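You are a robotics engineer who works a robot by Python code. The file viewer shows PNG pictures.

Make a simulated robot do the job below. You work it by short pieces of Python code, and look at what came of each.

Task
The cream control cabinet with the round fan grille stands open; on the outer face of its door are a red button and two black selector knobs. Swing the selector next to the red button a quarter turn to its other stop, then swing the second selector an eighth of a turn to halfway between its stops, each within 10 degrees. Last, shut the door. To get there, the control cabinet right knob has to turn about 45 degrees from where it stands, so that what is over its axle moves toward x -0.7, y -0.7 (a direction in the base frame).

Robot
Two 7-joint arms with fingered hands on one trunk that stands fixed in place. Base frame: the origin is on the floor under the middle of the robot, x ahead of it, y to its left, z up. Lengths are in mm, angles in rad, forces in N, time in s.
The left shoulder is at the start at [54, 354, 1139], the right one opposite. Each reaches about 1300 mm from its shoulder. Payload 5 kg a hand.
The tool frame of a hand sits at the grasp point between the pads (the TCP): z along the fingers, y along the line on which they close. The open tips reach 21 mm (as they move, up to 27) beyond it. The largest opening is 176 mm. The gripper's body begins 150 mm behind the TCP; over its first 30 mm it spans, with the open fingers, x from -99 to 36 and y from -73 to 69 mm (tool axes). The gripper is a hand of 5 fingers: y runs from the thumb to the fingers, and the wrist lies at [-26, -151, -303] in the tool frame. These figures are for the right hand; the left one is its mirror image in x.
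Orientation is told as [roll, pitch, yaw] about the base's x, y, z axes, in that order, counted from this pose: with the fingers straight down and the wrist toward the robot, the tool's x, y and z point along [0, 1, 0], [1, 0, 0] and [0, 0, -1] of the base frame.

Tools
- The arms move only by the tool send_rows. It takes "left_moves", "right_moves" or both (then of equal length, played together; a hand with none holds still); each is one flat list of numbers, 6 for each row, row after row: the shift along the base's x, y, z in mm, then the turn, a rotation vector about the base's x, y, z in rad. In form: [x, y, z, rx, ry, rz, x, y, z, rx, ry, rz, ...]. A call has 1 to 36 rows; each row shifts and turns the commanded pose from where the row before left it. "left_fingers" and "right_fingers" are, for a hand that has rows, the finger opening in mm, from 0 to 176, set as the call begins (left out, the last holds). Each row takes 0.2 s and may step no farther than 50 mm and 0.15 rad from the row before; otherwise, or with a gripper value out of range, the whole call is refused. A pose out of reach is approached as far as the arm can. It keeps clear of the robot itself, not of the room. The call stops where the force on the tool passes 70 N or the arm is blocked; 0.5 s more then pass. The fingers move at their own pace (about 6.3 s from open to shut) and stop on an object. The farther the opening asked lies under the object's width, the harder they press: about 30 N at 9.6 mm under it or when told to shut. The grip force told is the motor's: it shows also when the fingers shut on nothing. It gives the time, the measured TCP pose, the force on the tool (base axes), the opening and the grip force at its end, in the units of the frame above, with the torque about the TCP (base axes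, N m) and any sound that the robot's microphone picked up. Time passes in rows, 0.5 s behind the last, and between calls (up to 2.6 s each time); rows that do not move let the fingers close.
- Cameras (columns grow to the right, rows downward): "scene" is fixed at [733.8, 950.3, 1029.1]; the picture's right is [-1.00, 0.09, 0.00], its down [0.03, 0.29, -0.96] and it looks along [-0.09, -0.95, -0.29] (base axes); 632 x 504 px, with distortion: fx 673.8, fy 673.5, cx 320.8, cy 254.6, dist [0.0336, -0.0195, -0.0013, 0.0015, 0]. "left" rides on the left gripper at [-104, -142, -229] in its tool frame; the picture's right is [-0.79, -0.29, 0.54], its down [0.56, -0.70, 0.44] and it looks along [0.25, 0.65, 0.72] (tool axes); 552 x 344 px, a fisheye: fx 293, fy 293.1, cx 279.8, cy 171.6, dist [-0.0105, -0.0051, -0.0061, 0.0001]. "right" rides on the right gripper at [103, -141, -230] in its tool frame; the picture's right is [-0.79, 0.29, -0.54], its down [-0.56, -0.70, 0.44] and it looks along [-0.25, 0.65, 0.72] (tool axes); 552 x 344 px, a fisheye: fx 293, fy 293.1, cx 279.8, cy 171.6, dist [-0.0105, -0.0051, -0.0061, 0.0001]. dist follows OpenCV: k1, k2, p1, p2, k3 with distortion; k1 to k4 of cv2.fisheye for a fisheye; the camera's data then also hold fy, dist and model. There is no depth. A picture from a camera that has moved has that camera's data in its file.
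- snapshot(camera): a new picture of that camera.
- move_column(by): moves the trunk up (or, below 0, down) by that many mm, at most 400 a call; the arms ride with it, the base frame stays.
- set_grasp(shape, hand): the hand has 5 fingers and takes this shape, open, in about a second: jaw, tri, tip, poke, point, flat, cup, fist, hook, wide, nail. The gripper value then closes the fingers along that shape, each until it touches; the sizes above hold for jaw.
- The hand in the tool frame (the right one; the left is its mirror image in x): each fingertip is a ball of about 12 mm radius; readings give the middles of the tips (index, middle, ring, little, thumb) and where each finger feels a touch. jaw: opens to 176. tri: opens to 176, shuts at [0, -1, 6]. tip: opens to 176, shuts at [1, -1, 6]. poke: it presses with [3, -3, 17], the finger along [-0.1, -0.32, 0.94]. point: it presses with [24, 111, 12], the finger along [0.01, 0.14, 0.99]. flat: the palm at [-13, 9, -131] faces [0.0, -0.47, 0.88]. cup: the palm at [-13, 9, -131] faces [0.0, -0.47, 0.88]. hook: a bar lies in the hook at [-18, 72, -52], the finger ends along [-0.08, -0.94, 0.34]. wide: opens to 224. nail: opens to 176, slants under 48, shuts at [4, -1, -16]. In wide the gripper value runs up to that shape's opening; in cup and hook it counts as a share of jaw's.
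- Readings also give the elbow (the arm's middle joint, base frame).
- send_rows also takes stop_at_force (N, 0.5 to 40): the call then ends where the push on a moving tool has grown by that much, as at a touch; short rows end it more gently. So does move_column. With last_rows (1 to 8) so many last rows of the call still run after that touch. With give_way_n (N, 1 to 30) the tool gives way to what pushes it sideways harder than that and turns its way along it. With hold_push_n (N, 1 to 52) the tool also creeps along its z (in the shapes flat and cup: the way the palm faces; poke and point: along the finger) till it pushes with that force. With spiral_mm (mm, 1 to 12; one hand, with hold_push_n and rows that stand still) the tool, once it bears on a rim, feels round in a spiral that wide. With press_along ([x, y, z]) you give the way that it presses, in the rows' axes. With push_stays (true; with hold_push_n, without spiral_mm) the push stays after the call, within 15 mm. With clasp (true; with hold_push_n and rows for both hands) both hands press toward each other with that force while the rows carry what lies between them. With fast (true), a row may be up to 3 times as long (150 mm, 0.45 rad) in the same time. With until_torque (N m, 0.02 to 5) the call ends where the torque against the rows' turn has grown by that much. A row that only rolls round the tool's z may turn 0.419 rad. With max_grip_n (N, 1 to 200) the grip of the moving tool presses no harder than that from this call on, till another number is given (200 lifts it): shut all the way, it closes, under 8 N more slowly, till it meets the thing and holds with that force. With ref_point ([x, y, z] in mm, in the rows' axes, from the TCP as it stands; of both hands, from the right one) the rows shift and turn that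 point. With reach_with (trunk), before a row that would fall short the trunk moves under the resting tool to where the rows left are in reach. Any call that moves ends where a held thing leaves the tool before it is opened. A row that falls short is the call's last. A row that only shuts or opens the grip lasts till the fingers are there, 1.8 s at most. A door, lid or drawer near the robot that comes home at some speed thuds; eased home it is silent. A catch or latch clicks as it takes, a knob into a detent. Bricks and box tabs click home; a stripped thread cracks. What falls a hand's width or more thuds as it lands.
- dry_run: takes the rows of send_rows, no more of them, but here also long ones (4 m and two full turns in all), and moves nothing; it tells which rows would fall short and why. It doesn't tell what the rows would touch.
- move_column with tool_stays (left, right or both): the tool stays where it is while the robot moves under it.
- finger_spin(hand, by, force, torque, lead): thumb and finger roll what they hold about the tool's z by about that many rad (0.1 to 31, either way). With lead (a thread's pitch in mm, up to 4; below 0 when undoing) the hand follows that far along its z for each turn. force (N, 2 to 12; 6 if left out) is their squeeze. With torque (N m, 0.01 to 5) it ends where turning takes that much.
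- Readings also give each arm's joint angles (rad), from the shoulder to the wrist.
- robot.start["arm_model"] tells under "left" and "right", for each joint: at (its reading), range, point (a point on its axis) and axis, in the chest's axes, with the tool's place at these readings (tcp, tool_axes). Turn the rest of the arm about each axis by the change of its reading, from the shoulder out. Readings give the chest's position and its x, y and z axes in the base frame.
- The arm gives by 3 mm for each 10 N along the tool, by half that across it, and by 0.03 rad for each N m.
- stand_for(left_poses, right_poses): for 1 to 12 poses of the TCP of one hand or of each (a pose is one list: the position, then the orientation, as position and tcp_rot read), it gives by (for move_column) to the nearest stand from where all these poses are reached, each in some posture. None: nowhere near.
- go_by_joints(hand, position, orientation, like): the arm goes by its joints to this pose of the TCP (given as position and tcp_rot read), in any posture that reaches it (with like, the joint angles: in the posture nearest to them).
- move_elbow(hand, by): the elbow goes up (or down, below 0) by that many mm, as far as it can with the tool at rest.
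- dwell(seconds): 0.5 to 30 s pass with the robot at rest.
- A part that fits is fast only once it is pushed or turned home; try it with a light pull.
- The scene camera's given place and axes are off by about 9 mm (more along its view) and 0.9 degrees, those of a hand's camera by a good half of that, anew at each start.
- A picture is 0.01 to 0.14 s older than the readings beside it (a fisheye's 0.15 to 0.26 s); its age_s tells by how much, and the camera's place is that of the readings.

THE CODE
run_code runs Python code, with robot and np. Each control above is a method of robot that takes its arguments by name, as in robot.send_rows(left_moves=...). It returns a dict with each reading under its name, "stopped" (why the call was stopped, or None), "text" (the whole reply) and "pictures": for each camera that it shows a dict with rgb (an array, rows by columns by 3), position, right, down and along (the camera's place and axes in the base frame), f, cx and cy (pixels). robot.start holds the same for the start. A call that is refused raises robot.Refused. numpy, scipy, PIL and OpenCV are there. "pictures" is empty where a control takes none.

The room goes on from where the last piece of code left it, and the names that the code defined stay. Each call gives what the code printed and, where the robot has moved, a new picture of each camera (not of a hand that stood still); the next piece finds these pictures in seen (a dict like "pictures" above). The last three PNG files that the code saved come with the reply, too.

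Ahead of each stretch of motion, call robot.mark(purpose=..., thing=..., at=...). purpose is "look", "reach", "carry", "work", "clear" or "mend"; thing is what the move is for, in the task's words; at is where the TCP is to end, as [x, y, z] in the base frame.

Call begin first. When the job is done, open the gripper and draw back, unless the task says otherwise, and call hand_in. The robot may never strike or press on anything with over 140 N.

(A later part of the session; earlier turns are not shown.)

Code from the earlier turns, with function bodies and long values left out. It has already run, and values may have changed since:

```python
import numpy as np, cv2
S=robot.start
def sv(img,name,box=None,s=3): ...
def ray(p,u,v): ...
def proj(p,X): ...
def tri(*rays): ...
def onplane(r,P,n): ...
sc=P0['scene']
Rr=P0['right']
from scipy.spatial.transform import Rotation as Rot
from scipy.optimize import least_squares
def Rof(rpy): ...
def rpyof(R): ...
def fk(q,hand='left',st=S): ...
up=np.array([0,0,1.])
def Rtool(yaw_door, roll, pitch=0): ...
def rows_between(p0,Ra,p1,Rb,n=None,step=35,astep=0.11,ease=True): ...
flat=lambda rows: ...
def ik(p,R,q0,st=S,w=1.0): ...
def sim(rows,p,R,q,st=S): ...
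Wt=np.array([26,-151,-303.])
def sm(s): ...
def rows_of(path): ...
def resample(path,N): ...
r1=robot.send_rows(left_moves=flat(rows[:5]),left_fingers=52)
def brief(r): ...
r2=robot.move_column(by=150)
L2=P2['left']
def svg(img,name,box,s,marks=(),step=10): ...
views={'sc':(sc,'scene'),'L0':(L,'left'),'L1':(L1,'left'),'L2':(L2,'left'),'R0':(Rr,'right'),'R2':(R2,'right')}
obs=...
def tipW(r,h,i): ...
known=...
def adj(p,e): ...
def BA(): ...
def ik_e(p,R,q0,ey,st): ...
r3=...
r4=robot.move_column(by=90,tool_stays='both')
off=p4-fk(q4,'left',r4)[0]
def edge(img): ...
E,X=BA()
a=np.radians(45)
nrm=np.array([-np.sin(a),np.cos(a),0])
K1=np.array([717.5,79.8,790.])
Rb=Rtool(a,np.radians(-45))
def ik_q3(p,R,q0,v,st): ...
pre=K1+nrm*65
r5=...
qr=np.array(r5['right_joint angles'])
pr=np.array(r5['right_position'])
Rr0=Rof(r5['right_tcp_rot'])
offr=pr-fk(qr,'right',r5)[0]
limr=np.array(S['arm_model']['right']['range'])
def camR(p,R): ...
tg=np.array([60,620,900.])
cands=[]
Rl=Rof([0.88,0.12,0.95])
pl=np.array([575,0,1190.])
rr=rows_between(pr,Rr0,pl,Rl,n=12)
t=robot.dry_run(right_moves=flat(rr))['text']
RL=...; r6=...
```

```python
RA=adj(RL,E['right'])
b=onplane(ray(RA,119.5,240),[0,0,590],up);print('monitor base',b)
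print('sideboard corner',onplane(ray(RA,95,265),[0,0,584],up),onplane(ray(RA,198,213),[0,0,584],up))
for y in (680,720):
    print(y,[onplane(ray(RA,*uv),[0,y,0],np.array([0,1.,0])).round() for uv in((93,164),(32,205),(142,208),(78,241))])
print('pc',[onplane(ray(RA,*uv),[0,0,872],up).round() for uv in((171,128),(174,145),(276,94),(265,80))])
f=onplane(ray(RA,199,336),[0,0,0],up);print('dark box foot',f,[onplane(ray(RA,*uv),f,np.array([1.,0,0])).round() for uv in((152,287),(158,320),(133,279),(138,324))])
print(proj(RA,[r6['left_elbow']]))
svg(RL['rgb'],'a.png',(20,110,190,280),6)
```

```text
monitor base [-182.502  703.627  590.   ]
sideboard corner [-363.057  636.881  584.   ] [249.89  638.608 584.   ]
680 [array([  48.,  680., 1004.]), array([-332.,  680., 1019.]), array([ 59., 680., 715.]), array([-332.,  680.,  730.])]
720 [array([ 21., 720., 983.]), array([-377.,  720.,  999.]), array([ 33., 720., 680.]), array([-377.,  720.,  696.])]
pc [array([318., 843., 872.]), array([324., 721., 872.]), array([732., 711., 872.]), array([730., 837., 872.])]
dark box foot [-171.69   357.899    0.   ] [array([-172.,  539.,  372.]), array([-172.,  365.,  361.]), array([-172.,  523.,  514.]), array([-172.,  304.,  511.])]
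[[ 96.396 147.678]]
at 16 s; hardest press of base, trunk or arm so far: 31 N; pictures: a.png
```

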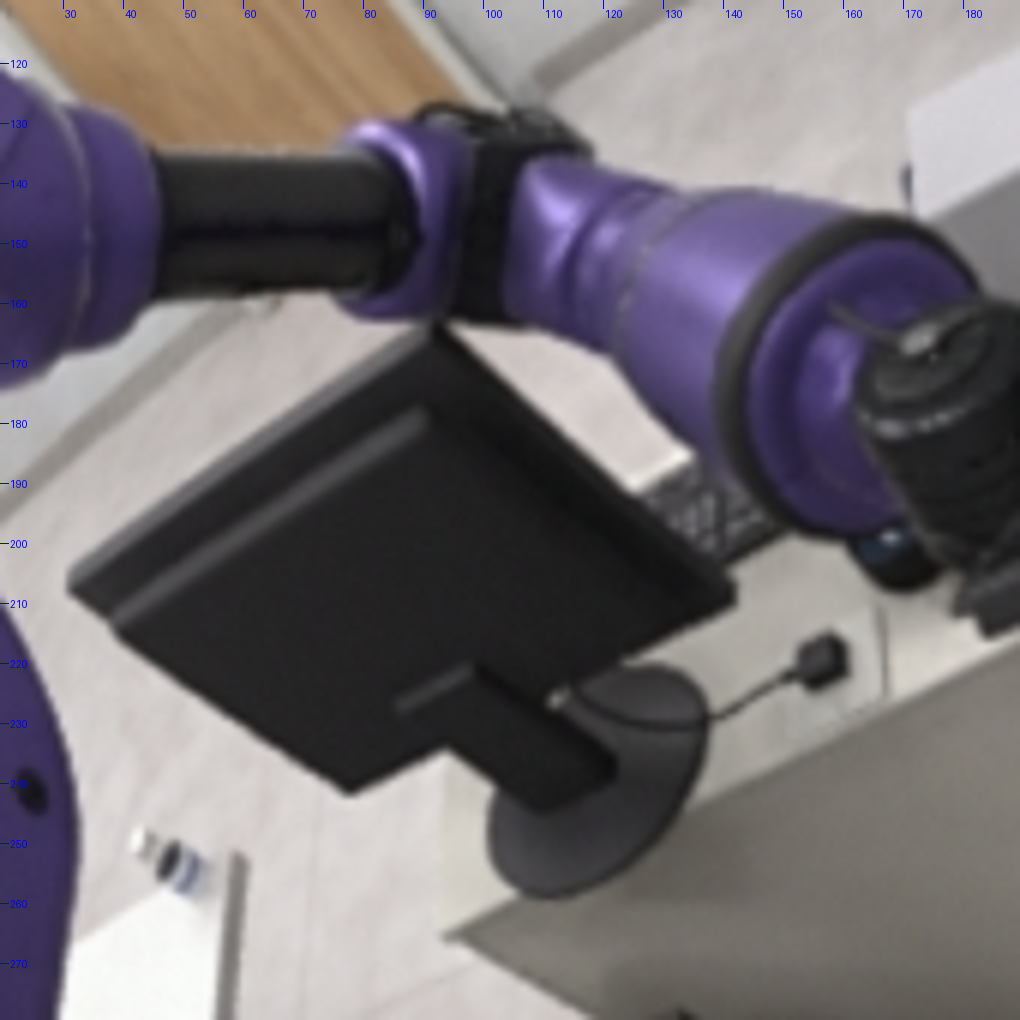

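```python
robot.mark(purpose='mend',thing='left elbow clear of the monitor',at=[706,238,1078])
r7=robot.move_elbow(hand='left',by=30);brief(r7)
if r7['stopped'] is None and r7['left_elbow'][2]>1050:
    r8=robot.move_column(by=140);brief(r8)
    ps=np.array(r8['left_position']);Rs=Rof(r8['left_tcp_rot'])
    for dz in (0,60,140):
        print(dz,robot.dry_run(left_moves=flat(rows_between(ps,Rs,pre+[0,0,dz],Rb,n=12)))['text'])
```

```text
clock: 16.9
left_position: [706.9, 237.9, 937.6]
left_tcp_rot: [-0.808, -0.606, 0.432]
left_ft_force: [0.7, 0.5, 0.2]
left_wrist_torque: [0.03, 0.07, -0.01]
left_width: 54.4
left_grasp_force: 0.0
left_fingertips: [[-4.7, 38.6, 7.0], [18.3, -6.4, -82.4], [42.9, -11.3, -96.9], [62.2, -15.0, -107.9], [-0.2, -39.6, 5.0]]
left_joint angles: [0.253, 0.918, -0.927, 2.173, -0.785, -0.831, 2.203]
left_elbow: [121.9, 733.0, 1067.9]
right_position: [573.6, 0.3, 1190.2]
trunk travel left (down, up): [-540.0, 261.0]
chest position: [25.2, 0.4, 1381.4]
chest axes: [[0.9994, -0.0001, -0.0338], [0.0001, 1.0, -0.0001], [0.0338, 0.0001, 0.9994]]
hardest press of base, trunk or arm so far: 31 N
stops so far: 1
stopped: None
clock: 18.1
left_position: [706.5, 236.6, 970.6]
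left_tcp_rot: [-0.8, -0.594, 0.411]
left_ft_force: [-0.6, -0.1, -0.3]
left_wrist_torque: [-0.01, 0.0, -0.01]
left_width: 54.4
left_grasp_force: 0.2
left_fingertips: [[-4.8, 38.7, 6.7], [18.3, -6.4, -82.4], [42.9, -11.3, -96.9], [62.2, -15.0, -107.9], [-0.2, -39.6, 5.0]]
left_joint angles: [0.08, 0.82, -0.684, 2.185, -0.675, -0.702, 1.988]
left_elbow: [73.0, 705.2, 1056.5]
right_position: [572.9, 0.9, 1226.3]
the left forearm leant on something, up to 36 N
trunk travel left (down, up): [-567.0, 234.0]
chest position: [23.0, -0.2, 1408.3]
chest axes: [[0.9996, -0.0001, -0.028], [0.0001, 1.0, 0.0], [0.028, 0.0, 0.9996]]
hardest press of base, trunk or arm so far: 31 N
stops so far: 2
stopped: the arm was blocked (left forearm on something outside, left, 1.02 m up); the commanded pose is now the measured one
stopped: the arm was blocked (left forearm on something outside, left, 1.02 m up); the commanded pose is now the measured one
0 every row is in reach
left fingertips at the last pose, as now bent (base frame): [[693.0, 137.0, 821.0], [619.0, 188.0, 772.0], [618.0, 209.0, 750.0], [619.0, 225.0, 734.0], [655.0, 101.0, 761.0]]
60 every row is in reach
left fingertips at the last pose, as now bent (base frame): [[693.0, 137.0, 881.0], [619.0, 188.0, 832.0], [618.0, 209.0, 811.0], [619.0, 225.0, 794.0], [655.0, 101.0, 821.0]]
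140 every row is in reach
left fingertips at the last pose, as now bent (base frame): [[693.0, 137.0, 961.0], [619.0, 188.0, 912.0], [618.0, 209.0, 891.0], [619.0, 225.0, 874.0], [655.0, 101.0, 901.0]]
at 18 s; hardest press of base, trunk or arm so far: 31 N; pictures: scene, right, left
```

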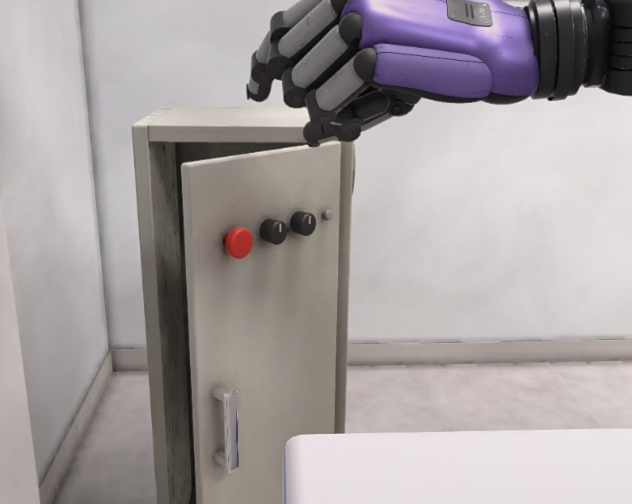

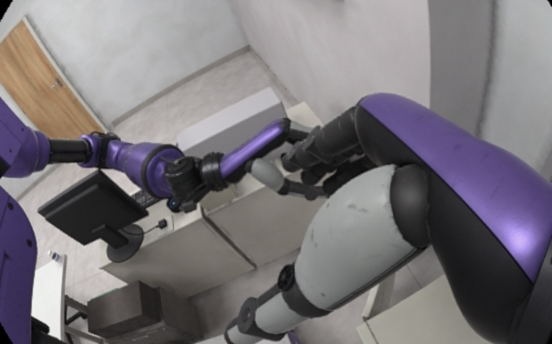

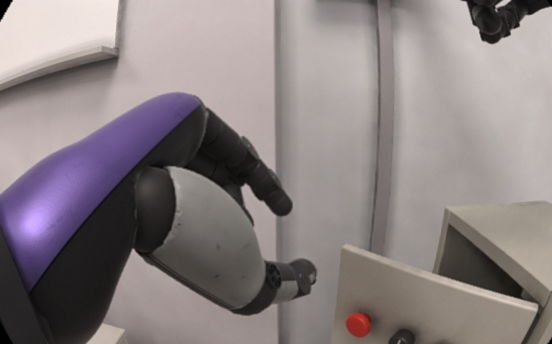

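```python
def boxd(p,lo,hi): return np.linalg.norm(np.maximum(0,np.maximum(np.array(lo)-p,p-np.array(hi))))
MON=([-400,655,680],[60,730,1020]);PC=([315,700,584],[735,845,875])
def circle(w,st,sw):
    sh=np.array(st['chest position'])+[2,354.4,-1.6];d=w-sh;D=np.linalg.norm(d);u=d/D
    l1,l2=500.5,462.5;c=(l1**2-l2**2+D*D)/(2*D);rad=np.sqrt(max(l1**2-c*c,0))
    lat=np.cross(up,u);lat/=np.linalg.norm(lat);dn=np.cross(lat,u)
    if dn[2]>0: dn=-dn
    return sh+u*c+rad*(np.cos(sw)*dn+np.sin(sw)*lat)
def swivel(r):
    w=np.array(r['left_position'])+Rof(r['left_tcp_rot'])@Wt-off;s=np.radians(np.arange(-30,150.))
    d=[np.linalg.norm(circle(w,r,x)-r['left_elbow']) for x in s];return np.degrees(s[np.argmin(d)]).round(),min(d).round()
for r in (S,r1,r2,r3,r4,r5,r7,r8): print(swivel(r),boxd(np.array(r['left_elbow']),*MON).round())
def clear_table(path,st):
    for p,R in path:
        w=p+R@Wt-off;print(p.round(),w.round(),[int(boxd(circle(w,st,np.radians(s)),*MON)) for s in (10,20,30,40,50,60,70,80,90)])
pA=np.array([765,188,1005.]);RA_=Rot.from_rotvec([0,0,.25]).as_matrix()@Rs
def lin(p0,Ra,p1,Rb,n):
    rv=Rot.from_matrix(Rb@Ra.T).as_rotvec();return [(p0+(p1-p0)*k/n,Rot.from_rotvec(rv*k/n).as_matrix()@Ra) for k in range(n+1)]
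clear_table(lin(ps,Rs,pA,RA_,3),r8);print()
clear_table(lin(pA,RA_,pre,Rb,8),r8)
for nz in (0,4,10):
  for n in (9,14):
    print(nz,n,robot.dry_run(left_moves=flat(rows_of(lin(ps,Rs,pA,RA_,3))+[[0]*6]*nz+rows_between(pA,RA_,pre,Rb,n=n)))['text'].split('\n')[0])
```

```text
(np.float64(29.0), np.float64(4.0)) 345.0
(np.float64(45.0), np.float64(4.0)) 324.0
(np.float64(39.0), np.float64(6.0)) 316.0
(np.float64(64.0), np.float64(4.0)) 66.0
(np.float64(61.0), np.float64(3.0)) 37.0
(np.float64(61.0), np.float64(2.0)) 33.0
(np.float64(68.0), np.float64(2.0)) 78.0
(np.float64(58.0), np.float64(9.0)) 39.0
[706. 237. 971.] [ 389.  359. 1056.] [230, 161, 96, 38, 0, 46, 111, 181, 252]
[726. 220. 982.] [ 399.  317. 1068.] [224, 157, 95, 40, 34, 87, 152, 221, 291]
[746. 204. 994.] [ 412.  274. 1079.] [225, 160, 102, 66, 85, 136, 198, 265, 333]
[ 765.  188. 1005.] [ 426.  231. 1091.] [233, 172, 127, 114, 137, 184, 244, 308, 373]

[ 765.  188. 1005.] [ 426.  231. 1091.] [233, 172, 127, 114, 137, 184, 244, 308, 373]
[753. 180. 978.] [ 413.  241. 1040.] [225, 164, 111, 86, 106, 154, 215, 279, 344]
[742. 172. 951.] [402. 250. 988.] [220, 160, 107, 69, 82, 129, 189, 252, 317]
[730. 165. 924.] [393. 258. 936.] [218, 160, 109, 66, 66, 109, 167, 228, 291]
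[718. 157. 898.] [387. 265. 884.] [220, 164, 115, 72, 59, 95, 149, 208, 268]
[707. 149. 871.] [383. 270. 832.] [224, 171, 124, 83, 64, 90, 137, 191, 248]
[695. 141. 844.] [381. 274. 779.] [231, 182, 137, 99, 78, 94, 133, 181, 233]
[683. 134. 817.] [382. 277. 727.] [240, 195, 154, 120, 101, 109, 140, 180, 225]
[672. 126. 790.] [385. 278. 675.] [251, 212, 176, 146, 132, 136, 158, 190, 227]
0 9 every row is in reach
0 14 every row is in reach
4 9 every row is in reach
4 14 every row is in reach
10 9 every row is in reach
10 14 every row is in reach
at 18 s; hardest press of base, trunk or arm so far: 31 N; pictures: scene
```

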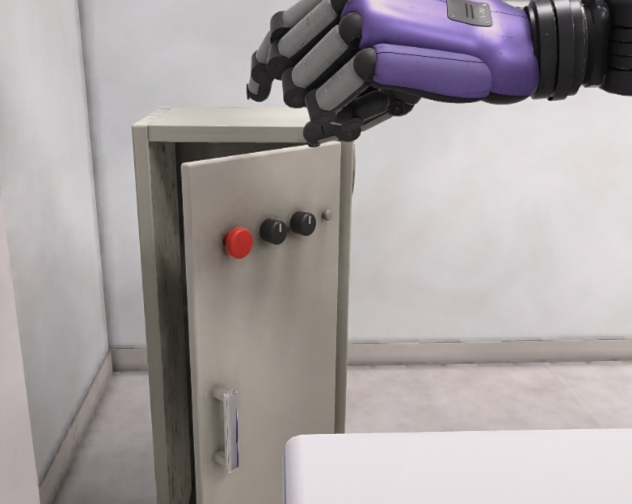

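```python
robot.mark(purpose='mend',thing='left elbow clear of the monitor',at=[float(x) for x in pA])
r9=robot.move_elbow(hand='left',by=85);brief(r9);print(swivel(r9))
if r9['stopped'] is None and r9['left_elbow'][2]>1120:
    r10=robot.send_rows(left_moves=flat(rows_of(lin(np.array(r9['left_position']),Rof(r9['left_tcp_rot']),pA,RA_,3))));brief(r10);print(swivel(r10),boxd(np.array(r10['left_elbow']),*MON))
```

```text
clock: 19.8
left_position: [706.9, 236.9, 970.4]
left_tcp_rot: [-0.806, -0.598, 0.42]
left_ft_force: [0.5, 0.9, 0.0]
left_wrist_torque: [0.04, 0.05, -0.01]
left_width: 54.9
left_grasp_force: 0.0
left_fingertips: [[-6.0, 38.7, 6.2], [19.6, -6.7, -81.2], [42.9, -11.3, -96.9], [62.2, -15.0, -107.9], [-0.2, -39.6, 5.0]]
left_joint angles: [0.438, 0.99, -1.145, 2.182, -0.78, -0.909, 2.311]
left_elbow: [163.3, 751.1, 1138.3]
right_position: [572.5, 0.4, 1225.1]
trunk travel left (down, up): [-567.0, 234.0]
chest position: [22.9, 0.4, 1408.9]
chest axes: [[0.9996, -0.0001, -0.0283], [0.0001, 1.0, -0.0001], [0.0283, 0.0001, 0.9996]]
hardest press of base, trunk or arm so far: 31 N
stops so far: 2
stopped: None
(np.float64(77.0), np.float64(3.0))
clock: 20.9
left_position: [762.8, 188.3, 1004.9]
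left_tcp_rot: [-0.787, -0.592, 0.655]
left_ft_force: [0.0, 0.0, 0.4]
left_wrist_torque: [0.04, 0.04, 0.06]
left_width: 54.8
left_grasp_force: 0.0
left_fingertips: [[-6.8, 38.0, 7.5], [19.6, -6.7, -81.2], [44.1, -11.5, -97.0], [62.2, -15.0, -107.9], [-0.2, -39.6, 5.0]]
left_joint angles: [0.529, 0.707, -1.133, 2.145, -0.651, -1.279, 2.058]
left_elbow: [235.0, 651.6, 1066.8]
right_position: [572.1, -1.2, 1225.8]
left joints allow a turn about the tool's z of: [5.76, -1.92]
trunk travel left (down, up): [-567.0, 234.0]
chest position: [22.8, -0.0, 1408.8]
chest axes: [[0.9996, -0.0001, -0.0283], [0.0001, 1.0, 0.0002], [0.0283, -0.0002, 0.9996]]
hardest press of base, trunk or arm so far: 31 N
stops so far: 2
stopped: None
(np.float64(59.0), np.float64(4.0)) 181.18167677775807
at 21 s; hardest press of base, trunk or arm so far: 31 N; pictures: scene, left
```

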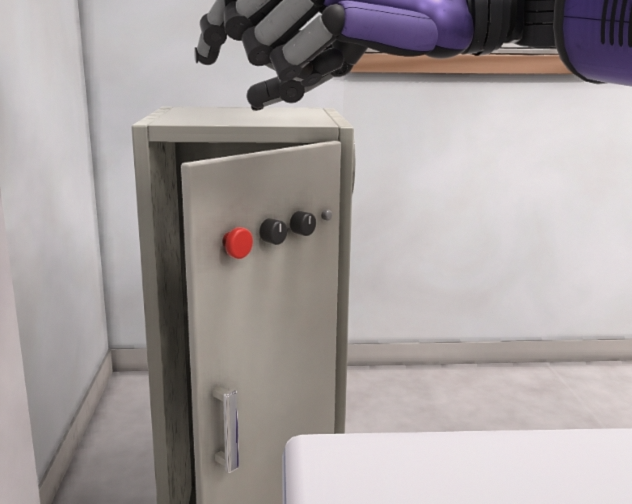

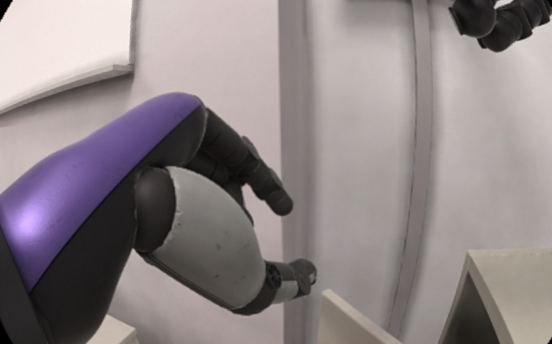

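```python
w=np.array(r10['left_position'])+Rof(r10['left_tcp_rot'])@Wt-off
for s in (59,50,40,30,20,10,0): e=circle(w,r10,np.radians(s));print(s,e.round(),boxd(e,*MON).round())
dz=float(circle(w,r10,np.radians(18))[2]-r10['left_elbow'][2])
r11=robot.move_elbow(hand='left',by=dz);brief(r11);print(swivel(r11))
ps=np.array(r11['left_position']);Rs=Rof(r11['left_tcp_rot'])
for n in (9,12):
    print(robot.dry_run(left_moves=flat(rows_between(ps,Rs,pre,Rb,n=n)+rows_between(pre,Rb,K1,Rb,n=2)+rows_between(K1,Rb,K1,Rtool(a,np.radians(50)),n=4,ease=False)))['text'])
for p,R in lin(ps,Rs,pre,Rb,8):
    T=p+np.array([[0,50,18],[0,-50,18],[101,72,-20],[-40,90,-60]])@R.T
    print(p.round(),((T-X['do'])@nrm).round(),T[:,2].round())
```

```text
59 [ 235.  651. 1063.] 180.0
50 [ 195.  625. 1022.] 138.0
40 [151. 586. 982.] 114.0
30 [111. 539. 950.] 127.0
20 [ 75. 483. 926.] 173.0
10 [ 45. 421. 912.] 234.0
0 [ 21. 356. 907.] 299.0
clock: 23.3
left_position: [761.7, 186.6, 1004.1]
left_tcp_rot: [-0.796, -0.59, 0.649]
left_ft_force: [-0.3, 0.4, -0.2]
left_wrist_torque: [0.01, -0.03, 0.02]
left_width: 57.8
left_grasp_force: 0.1
left_fingertips: [[-7.7, 37.7, 7.5], [20.9, -6.0, -81.5], [44.1, -11.5, -97.0], [62.2, -15.0, -107.9], [-0.2, -39.6, 5.0]]
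left_joint angles: [0.031, 0.29, -0.49, 2.143, -0.667, -0.85, 1.485]
left_elbow: [64.1, 482.6, 927.5]
right_position: [573.9, -0.3, 1223.9]
trunk travel left (down, up): [-567.0, 234.0]
chest position: [22.8, 0.2, 1409.0]
chest axes: [[0.9996, -0.0001, -0.0282], [0.0001, 1.0, 0.0001], [0.0282, -0.0001, 0.9996]]
hardest press of base, trunk or arm so far: 31 N
stops so far: 2
stopped: None
(np.float64(19.0), np.float64(7.0))
every row is in reach
left fingertips at the last pose, as now bent (base frame): [[701.0, 51.0, 809.0], [676.0, 152.0, 802.0], [678.0, 176.0, 816.0], [681.0, 194.0, 829.0], [746.0, 98.0, 765.0]]
every row is in reach
left fingertips at the last pose, as now bent (base frame): [[701.0, 52.0, 809.0], [676.0, 152.0, 802.0], [678.0, 176.0, 816.0], [681.0, 194.0, 829.0], [746.0, 99.0, 765.0]]
[ 762.  187. 1004.] [ 48.  59. 139.  77.] [1021.  966.  996. 1113.]
[750. 179. 977.] [ 50.  60. 136.  86.] [ 997.  939.  966. 1086.]
[739. 171. 951.] [ 52.  62. 133.  95.] [ 973.  912.  936. 1058.]
[728. 164. 924.] [ 54.  63. 129. 105.] [ 948.  886.  907. 1030.]
[717. 156. 897.] [ 57.  64. 125. 114.] [ 924.  859.  878. 1001.]
[705. 149. 870.] [ 60.  66. 121. 123.] [899. 833. 850. 972.]
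[694. 141. 844.] [ 63.  67. 117. 131.] [875. 807. 823. 942.]
[683. 133. 817.] [ 66.  68. 112. 140.] [850. 781. 796. 912.]
[672. 126. 790.] [ 70.  70. 108. 148.] [825. 755. 769. 882.]
at 23 s; hardest press of base, trunk or arm so far: 31 N; pictures: scene, left
```

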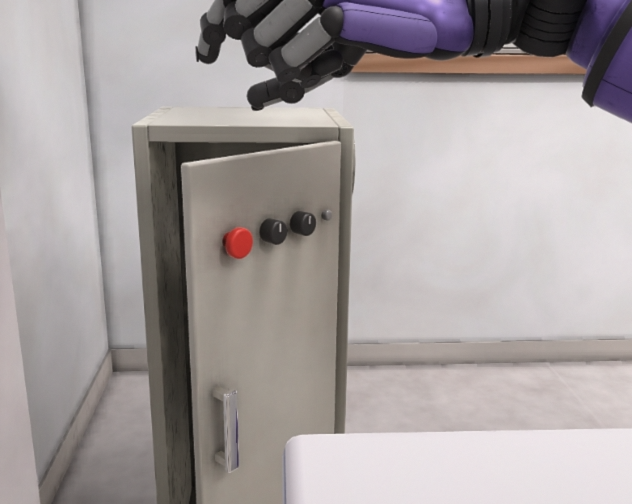

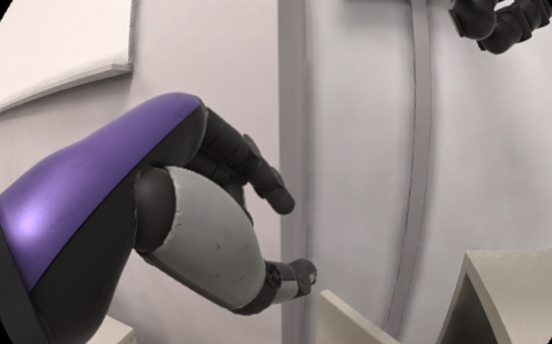

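```python
robot.mark(purpose='reach',thing='selector next to the red button',at=[float(x) for x in K1-nrm*5])
r12=robot.send_rows(left_moves=flat(rows_between(ps,Rs,pre,Rb,n=12)),left_fingers=48);brief(r12);print(swivel(r12),pre,rpyof(Rb))
P5={c:robot.snapshot(camera=c)['pictures'][c] for c in ('left','scene','right')}
tips=[tipW(r12,'left',0),tipW(r12,'left',4)]
svg(P5['left']['rgb'],'a.png',(220,120,440,320),5,proj(adj(P5['left'],E['left']),tips+[X['m1'],X['m2'],X['red']]))
svg(P5['scene']['rgb'],'b.png',(200,160,420,310),5,proj(adj(P5['scene'],E['scene']),tips+[X['m1'],X['m2'],X['red']]))
```

```text
clock: 27.5
left_position: [673.7, 128.1, 789.8]
left_tcp_rot: [-1.583, -0.785, 0.804]
left_ft_force: [1.6, -1.1, 1.1]
left_wrist_torque: [0.01, 0.01, -0.09]
left_width: 54.4
left_grasp_force: 0.0
left_fingertips: [[-8.9, 38.2, 6.7], [23.8, -9.2, -84.3], [44.0, -13.5, -98.0], [62.2, -14.0, -107.6], [0.3, -37.9, 5.0]]
left_joint angles: [-0.108, -0.003, -0.166, 1.223, -0.148, 0.934, 1.018]
left_elbow: [-2.5, 345.2, 907.5]
right_position: [574.0, -0.1, 1224.1]
left joints allow a turn about the tool's z of: [4.189, -4.014]
trunk travel left (down, up): [-567.0, 234.0]
chest position: [22.7, 0.4, 1409.1]
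chest axes: [[0.9996, -0.0001, -0.0282], [0.0001, 1.0, -0.0001], [0.0282, 0.0001, 0.9996]]
hardest press of base, trunk or arm so far: 31 N
stops so far: 2
stopped: None
(np.float64(-4.0), np.float64(4.0)) [671.538 125.762 790.   ] [-1.571 -0.785  0.785]
at 28 s; hardest press of base, trunk or arm so far: 31 N; pictures: scene, left, a.png, b.png
```

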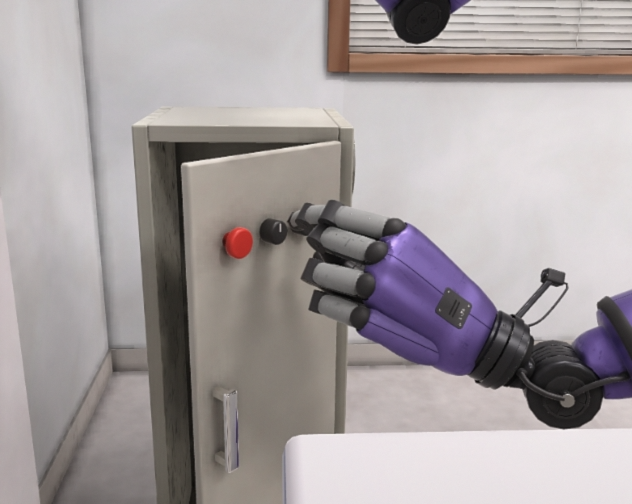

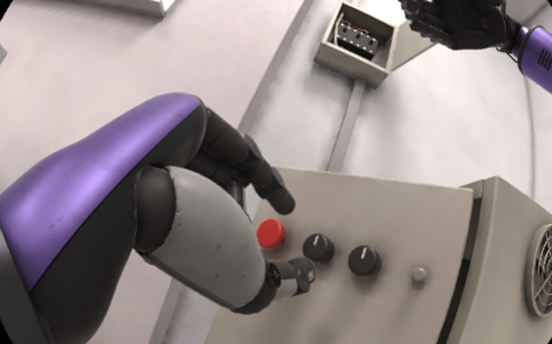

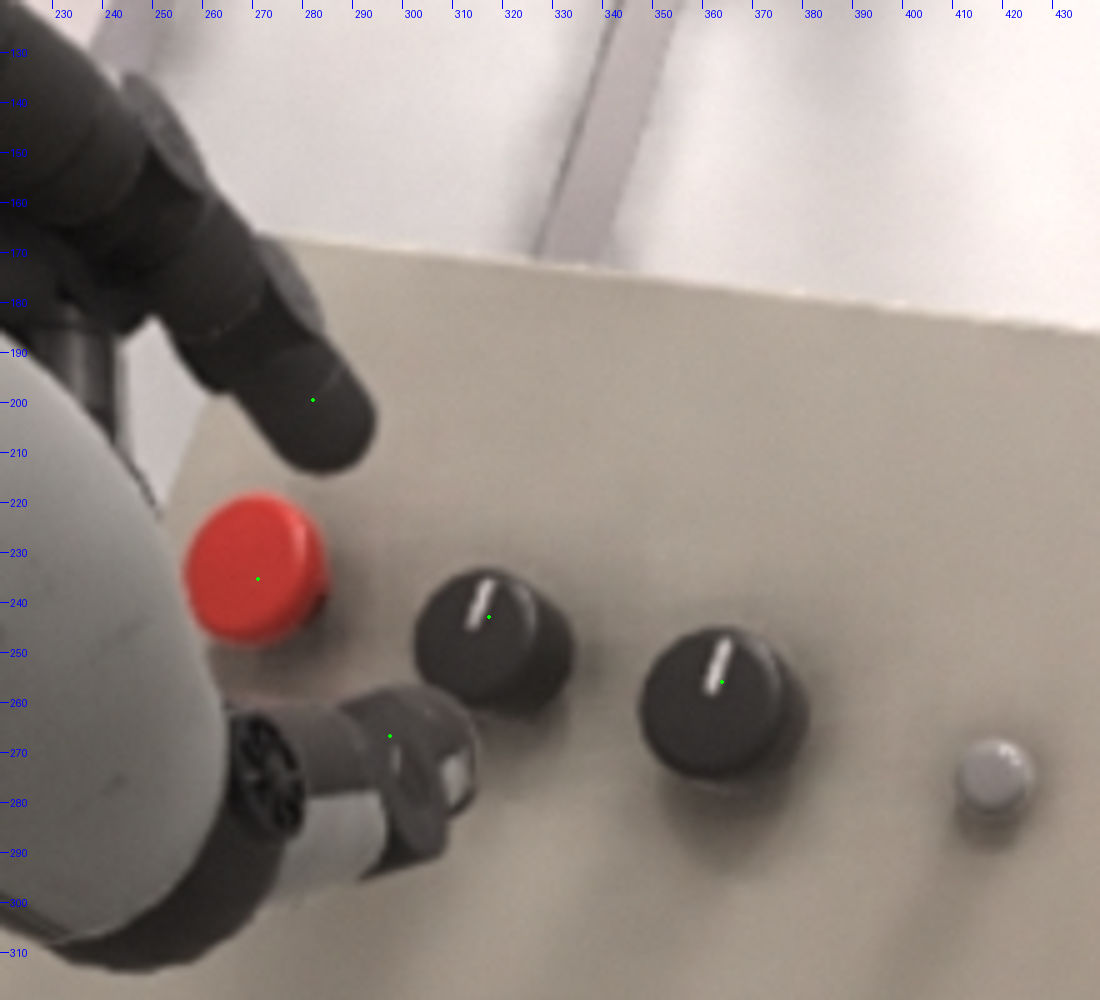

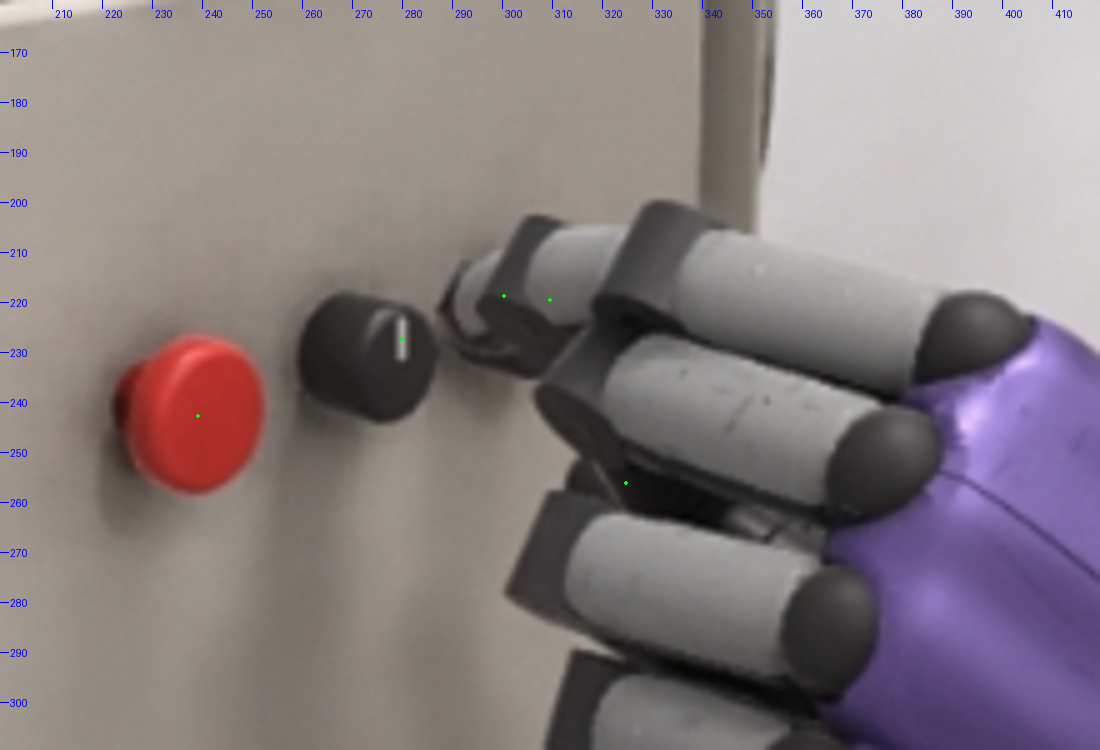

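```python
rs=robot.snapshot(camera='left');L5=rs['pictures']['left'];print(rs['text'][:600]);print(L5['position'],P5['left']['position'],seen['left']['position'])
def mark_fit(img,c,rad=7,thr=0.5):
    g=img.astype(float).mean(2);v,u=np.mgrid[:g.shape[0],:g.shape[1]]
    m=(u-c[0])**2+(v-c[1])**2<=rad*rad;lo=np.median(g[m]);hi=g[m].max();w=np.clip(g-(lo+0.3*(hi-lo)),0,None)*m
    cu,cv=(w*u).sum()/w.sum(),(w*v).sum()/w.sum()
    C=np.cov(np.stack([u[m],v[m]]),aweights=w[m]);ev,evec=np.linalg.eigh(C)
    return np.array([cu,cv]),evec[:,1],np.sqrt(ev*12)
for c in((315.7,240.3),(363.2,252.8)): print(mark_fit(L5['rgb'],c,6),mark_fit(P5['left']['rgb'],c,6))
for c in((279.9,227.2),(309.4,219.5)): print(mark_fit(sc['rgb'],c,4.6))
svg(L5['rgb'],'a.png',(250,165,510,300),5)
```

```text
taken
[390.2 165.5 764.9] [390.3 165.1 763.2] [389.8 165.2 764.8]
(array([315.155, 238.557]), array([-0.315,  0.949]), array([2.408, 9.022])) (array([315.755, 239.742]), array([-0.355,  0.935]), array([2.238, 9.058]))
(array([363.003, 251.697]), array([-0.297,  0.955]), array([ 2.422, 10.126])) (array([363.149, 252.676]), array([-0.311,  0.951]), array([ 2.363, 10.139]))
(array([279.834, 227.11 ]), array([-0.006,  1.   ]), array([1.524, 8.228]))
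(array([309.391, 219.277]), array([-0.052,  0.999]), array([1.703, 8.063]))
at 30 s; hardest press of base, trunk or arm so far: 31 N; pictures: a.png
```

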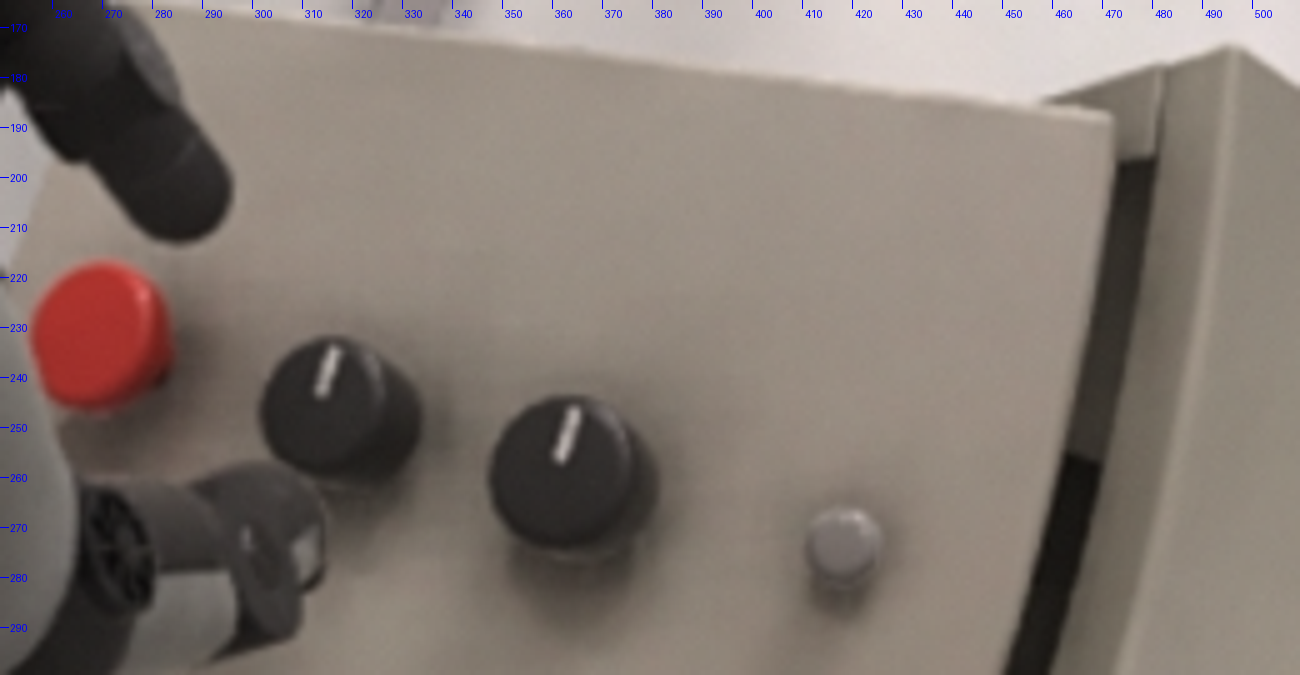

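```python
views['L5']=(L5,'left')
obs['m1']['L5']=(315.15,238.55);obs['m2']['L5']=(363.0,251.7);obs['red']['L5']=(269.7,231.5);obs['lamp']['L5']=(418.2,273.7)
obs['ho']['L5']=(472.3,187.5);obs['B']['L5']=(495.8,173.5);obs['B2']['L5']=(481.8,177.3)
known=known[:2]+[(tipW(S,'left',4),'sc',(326.3,146.5),6),(tipW(r12,'left',0),'L5',(285,202),2),(tipW(r12,'left',0),'sc',(299,221),2.5)]
def BA2():
    names=list(obs);X0=np.array([X[n] if n in X else tri(*[ray(views[v][0],*uv) for v,uv in obs[n].items()])[0] for n in names])
    ci={'scene':0,'left':1,'right':2};sig=np.array([[5,5,8,.009,.009,.009],[3,3,4,.005,.005,.005],[3,3,4,.005,.005,.005]])
    vn=[v for v in views if v!='sc'];nv=6*len(vn);sv_=np.array([1,1,1,.002,.002,.002])
    def cams(x):
        E=x[:18].reshape(3,6)*sig;D=dict(zip(vn,x[18:18+nv].reshape(-1,6)*sv_));D['sc']=np.zeros(6)
        return E,{k:adj(p,E[ci[c]]+D[k]) for k,(p,c) in views.items()}
    def f(x):
        E,V=cams(x);Y=dict(zip(names,x[18+nv:].reshape(-1,3)));res=[x[:18+nv]]
        for n in names:
            for v,uv in obs[n].items(): res.append((proj(V[v],Y[n])[0]-uv)/(0.4 if n in('m1','m2') else 0.9))
        res.append(np.array([Y[k][2]-Y['A'][2] for k in('A2','B','B2','C')]+[Y['do'][2]-Y['ho'][2],Y['red'][2]-Y['lamp'][2]])/0.7);res.append([(Y['m1'][2]-Y['m2'][2])/.2])
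        for Xi,v,uv,s in known: res.append((proj(V[v],Xi)[0]-uv)/s)
        return np.concatenate(res)
    o=least_squares(f,np.r_[np.zeros(18+nv),X0.ravel()],loss='soft_l1')
    E,V=cams(o.x);print('E',E,'rms',np.sqrt(np.mean(o.fun[18+nv:]**2)),'known res',o.fun[-2*len(known):])
    sd=np.sqrt(np.diag(np.linalg.inv(o.jac.T@o.jac)))[18+nv:18+nv+6];print('sd',sd)
    return {c:E[i] for c,i in ci.items()},dict(zip(names,o.x[18+nv:].reshape(-1,3))),V
E,X,V=BA2()
for k,v in X.items(): print(k,v)
print(np.degrees(np.arctan2(*(X['do']-X['ho'])[1::-1])),np.linalg.norm(X['do']-X['ho']),np.degrees(np.arctan2(*(X['m1']-X['m2'])[1::-1])))
a=np.arctan2(*(X['do']-X['ho'])[1::-1]);nrm=np.array([-np.sin(a),np.cos(a),0]);dr=np.array([np.cos(a),np.sin(a),0])
for k in('m1','m2','red','lamp','di'): print(k,(X[k]-X['ho'])@dr,(X[k]-X['ho'])@nrm)
def ring(c,rad,n=24): return [c+rad*(np.cos(t)*dr+np.sin(t)*up) for t in np.linspace(0,2*np.pi,n,endpoint=False)]
pts=[]
for m in('m1','m2'):
    c=X[m]-[0,0,8.5];pts+=ring(c-nrm*3,16)+ring(c-nrm*24,16)+[c]
svg(L5['rgb'],'a.png',(290,220,400,290),10,proj(V['L5'],pts))
svg(sc['rgb'],'b.png',(250,200,330,255),12,proj(V['sc'],pts))
svg(L2['rgb'],'c.png',(475,265,545,310),12,proj(V['L2'],pts))
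```

```text
E [[ -0.162  -0.732 -10.816  -0.007  -0.004  -0.018]
 [ -2.851  -0.406   1.605  -0.006   0.001   0.002]
 [  1.444  -1.855   0.599  -0.      0.003   0.004]] rms 0.472134182312199 known res [-0.457  0.423  0.33  -0.481 -0.035 -0.881 -1.444 -0.889  0.115 -0.108]
sd [1.399 1.995 1.344 1.435 2.055 1.341]
m1 [715.96   84.837 800.423]
m2 [673.665  42.052 800.368]
red [769.243 131.281 793.39 ]
A [929.57  -61.297 917.668]
A2 [907.755 -61.954 917.878]
B [602.379 -62.952 917.302]
B2 [624.267 -63.057 917.578]
C [ 929.681 -365.805  917.797]
do [825.191 158.553 896.804]
di [834.874 148.417 897.579]
lamp [644.24  -13.962 793.489]
in [906.098 -61.047 895.006]
ho [621.319 -45.817 896.972]
45.07011064803349 288.6710281939929 45.329604098607774
m1 159.3385948074661 25.27034255050313
m2 99.17723489848883 24.99786898005276
red 229.85013584105062 20.348559493674482
lamp 38.74051830080045 6.2704040533708705
di 288.333657484609 -14.014688889918148
at 30 s; hardest press of base, trunk or arm so far: 31 N; pictures: a.png, b.png, c.png
```

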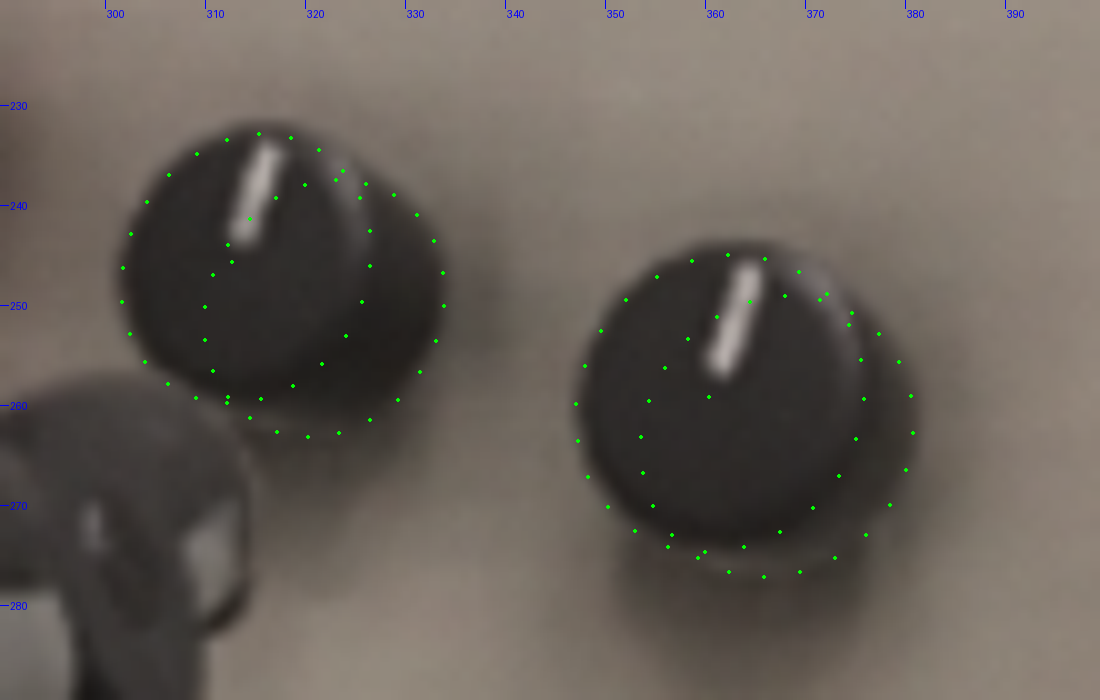

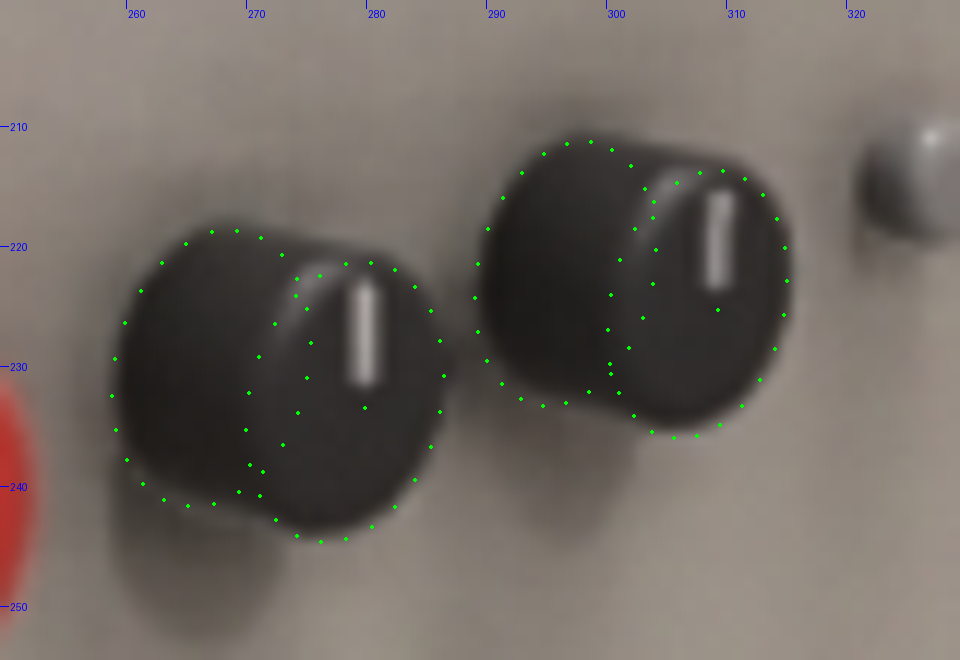

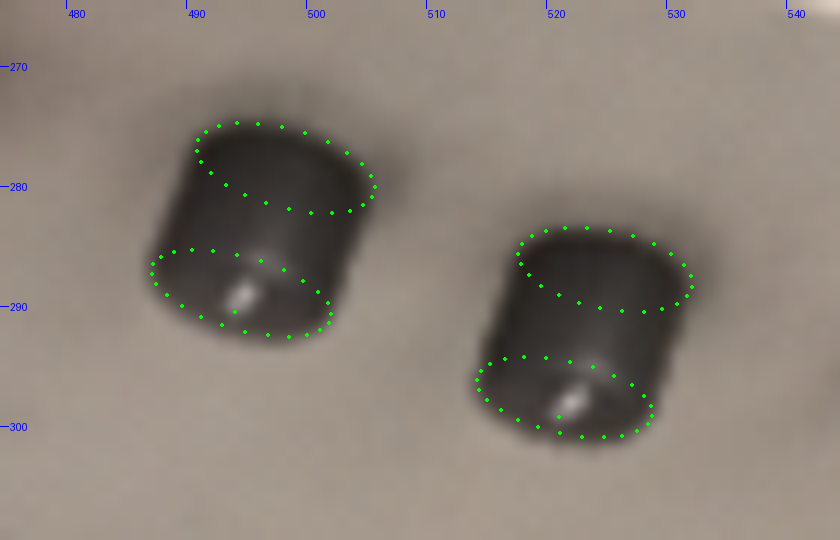

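```python
K1=X['m1']-[0,0,7.5];K2=X['m2']-[0,0,7.5]
cmd_p,cmd_R=pre.copy(),Rb.copy()
Rg=Rtool(a,np.radians(-45));G1=K1-nrm*3+Rg[:,0]*3
mid=G1+nrm*30
rows=rows_between(cmd_p,cmd_R,mid,Rg,n=3)+[list(np.r_[-nrm*d,0,0,0]) for d in (11,9,6,4)]
r13=robot.send_rows(left_moves=flat(rows));brief(r13);cmd_p,cmd_R=G1.copy(),Rg.copy();print(G1,rpyof(Rg))
def look(r,extra=()):
    P={c:robot.snapshot(camera=c)['pictures'][c] for c in ('left','scene')}
    tips=[tipW(r,'left',0),tipW(r,'left',4)]+list(extra)
    svg(P['left']['rgb'],'a.png',(210,160,390,300),6,proj(adj(P['left'],E['left']),tips))
    svg(P['scene']['rgb'],'b.png',(200,170,380,300),6,proj(adj(P['scene'],E['scene']),tips))
    return P
P6=look(r13,[X['m1'],X['m2']])
```

```text
clock: 33.4
left_position: [721.0, 85.5, 791.2]
left_tcp_rot: [-1.569, -0.784, 0.79]
left_ft_force: [-0.4, 0.6, 0.1]
left_wrist_torque: [0.01, 0.02, -0.08]
left_width: 57.0
left_grasp_force: 0.1
left_fingertips: [[-8.8, 39.2, 6.7], [23.1, -8.5, -84.3], [44.9, -12.5, -96.5], [63.7, -14.2, -107.7], [0.3, -37.9, 5.0]]
left_touch: [-, -, -, -, [-6.6, -43.1, 22.2]]
left_joint angles: [-0.002, -0.014, -0.251, 1.122, -0.056, 0.911, 0.93]
left_elbow: [47.3, 338.6, 911.8]
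right_position: [573.9, -0.2, 1223.9]
left joints allow a turn about the tool's z of: [4.189, -1.222]
trunk travel left (down, up): [-567.0, 234.0]
chest position: [22.8, 0.2, 1409.1]
chest axes: [[0.9996, 0.0, -0.0282], [0.0, 1.0, 0.0], [0.0282, 0.0, 0.9996]]
hardest press of base, trunk or arm so far: 31 N
stops so far: 2
stopped: None
[719.582  84.22  790.801] [-1.571 -0.785  0.787]
at 33 s; hardest press of base, trunk or arm so far: 31 N; pictures: scene, left, a.png, b.png
```

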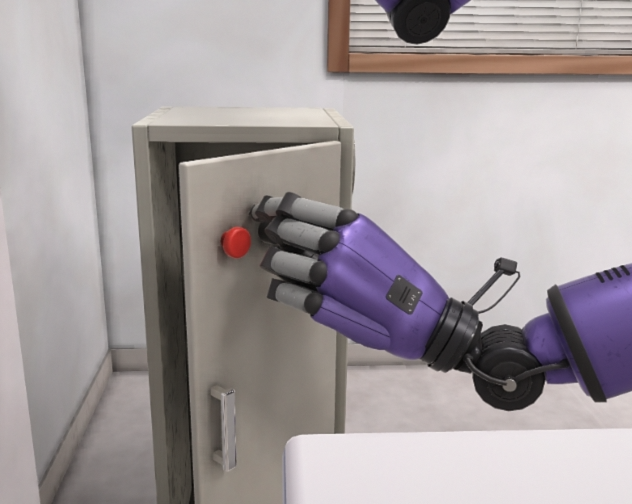

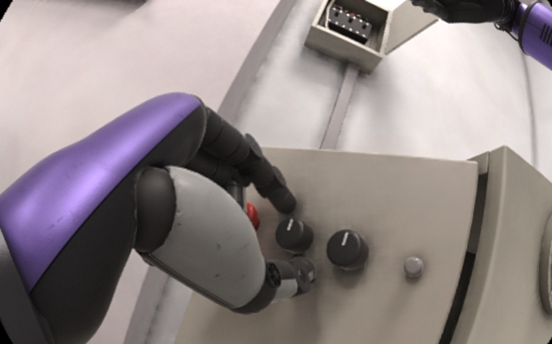

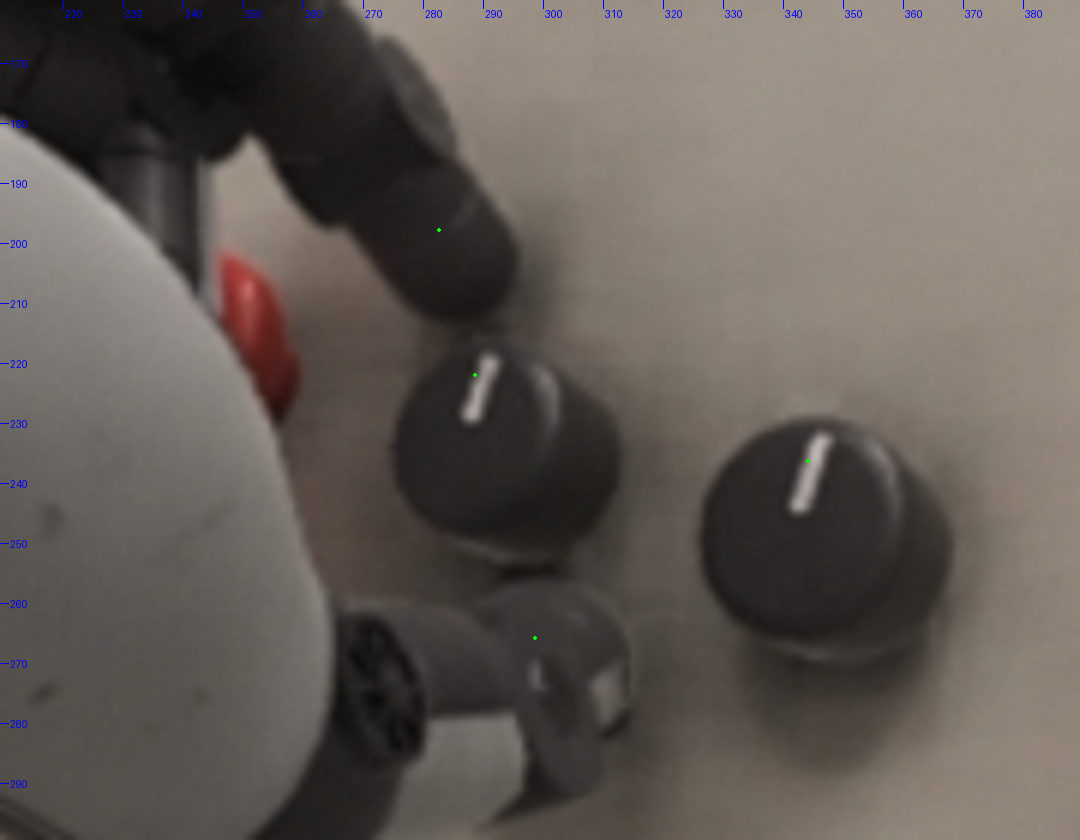

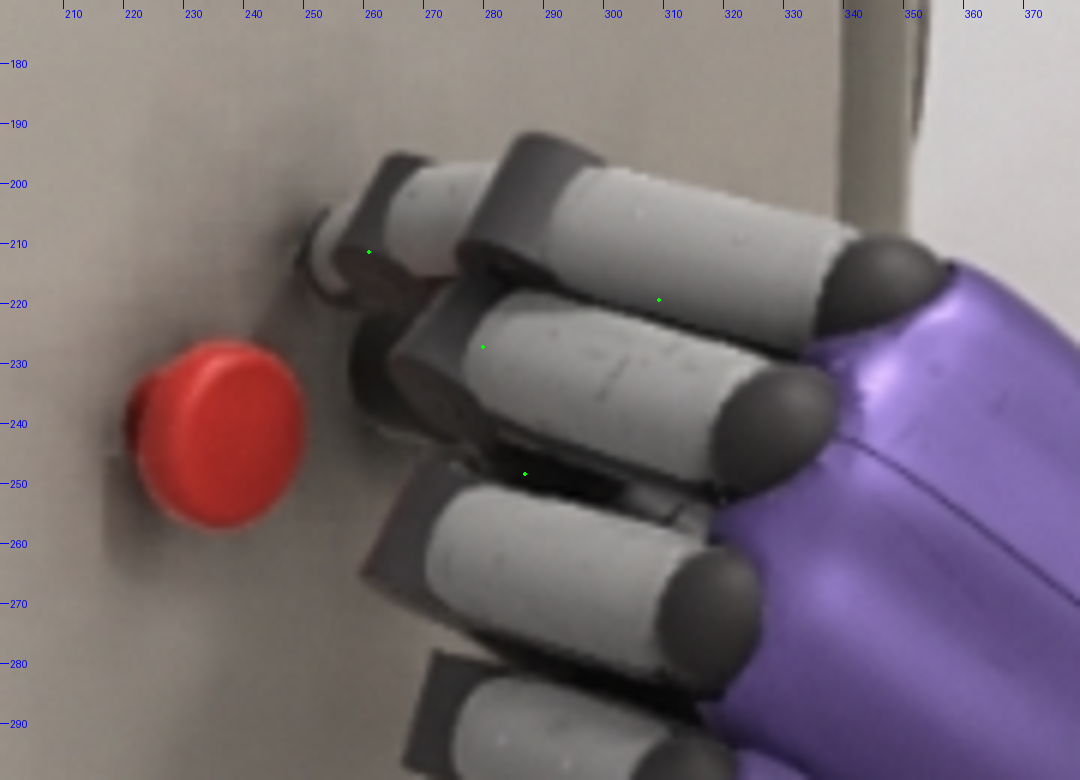

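```python
r14=robot.send_rows(left_moves=[0]*6,left_fingers=0,max_grip_n=18);brief(r14)
P7=look(r14,[X['m1'],X['m2']])
```

```text
clock: 35.0
left_position: [721.5, 85.3, 790.7]
left_tcp_rot: [-1.566, -0.785, 0.787]
left_ft_force: [-2.9, -2.1, 0.2]
left_mean force: [-0.75, -0.37, 0.09]
left_wrist_torque: [0.04, -0.04, -0.03]
left_width: 41.2
left_grasp_force: 18.5
left_fingertips: [[-3.0, 28.2, 4.4], [15.8, -7.1, -100.3], [44.1, -10.9, -111.0], [64.5, -11.2, -119.8], [-0.6, -26.6, 4.3]]
left_touch: [[-2.6, 18.3, 5.4], -, -, -, [-2.3, -15.4, 3.7]]
left_joint angles: [-0.002, -0.014, -0.251, 1.124, -0.058, 0.911, 0.929]
left_elbow: [47.3, 338.6, 911.8]
right_position: [573.8, -0.3, 1224.1]
right_mean force: [-0.23, -0.13, -0.1]
left joints allow a turn about the tool's z of: [4.189, -1.222]
trunk travel left (down, up): [-567.0, 234.0]
chest position: [22.7, 0.2, 1409.1]
chest axes: [[0.9996, 0.0, -0.0281], [0.0, 1.0, 0.0001], [0.0281, -0.0001, 0.9996]]
hardest press of base, trunk or arm so far: 31 N
stops so far: 2
stopped: None
at 35 s; hardest press of base, trunk or arm so far: 31 N; pictures: scene, left, a.png, b.png
```

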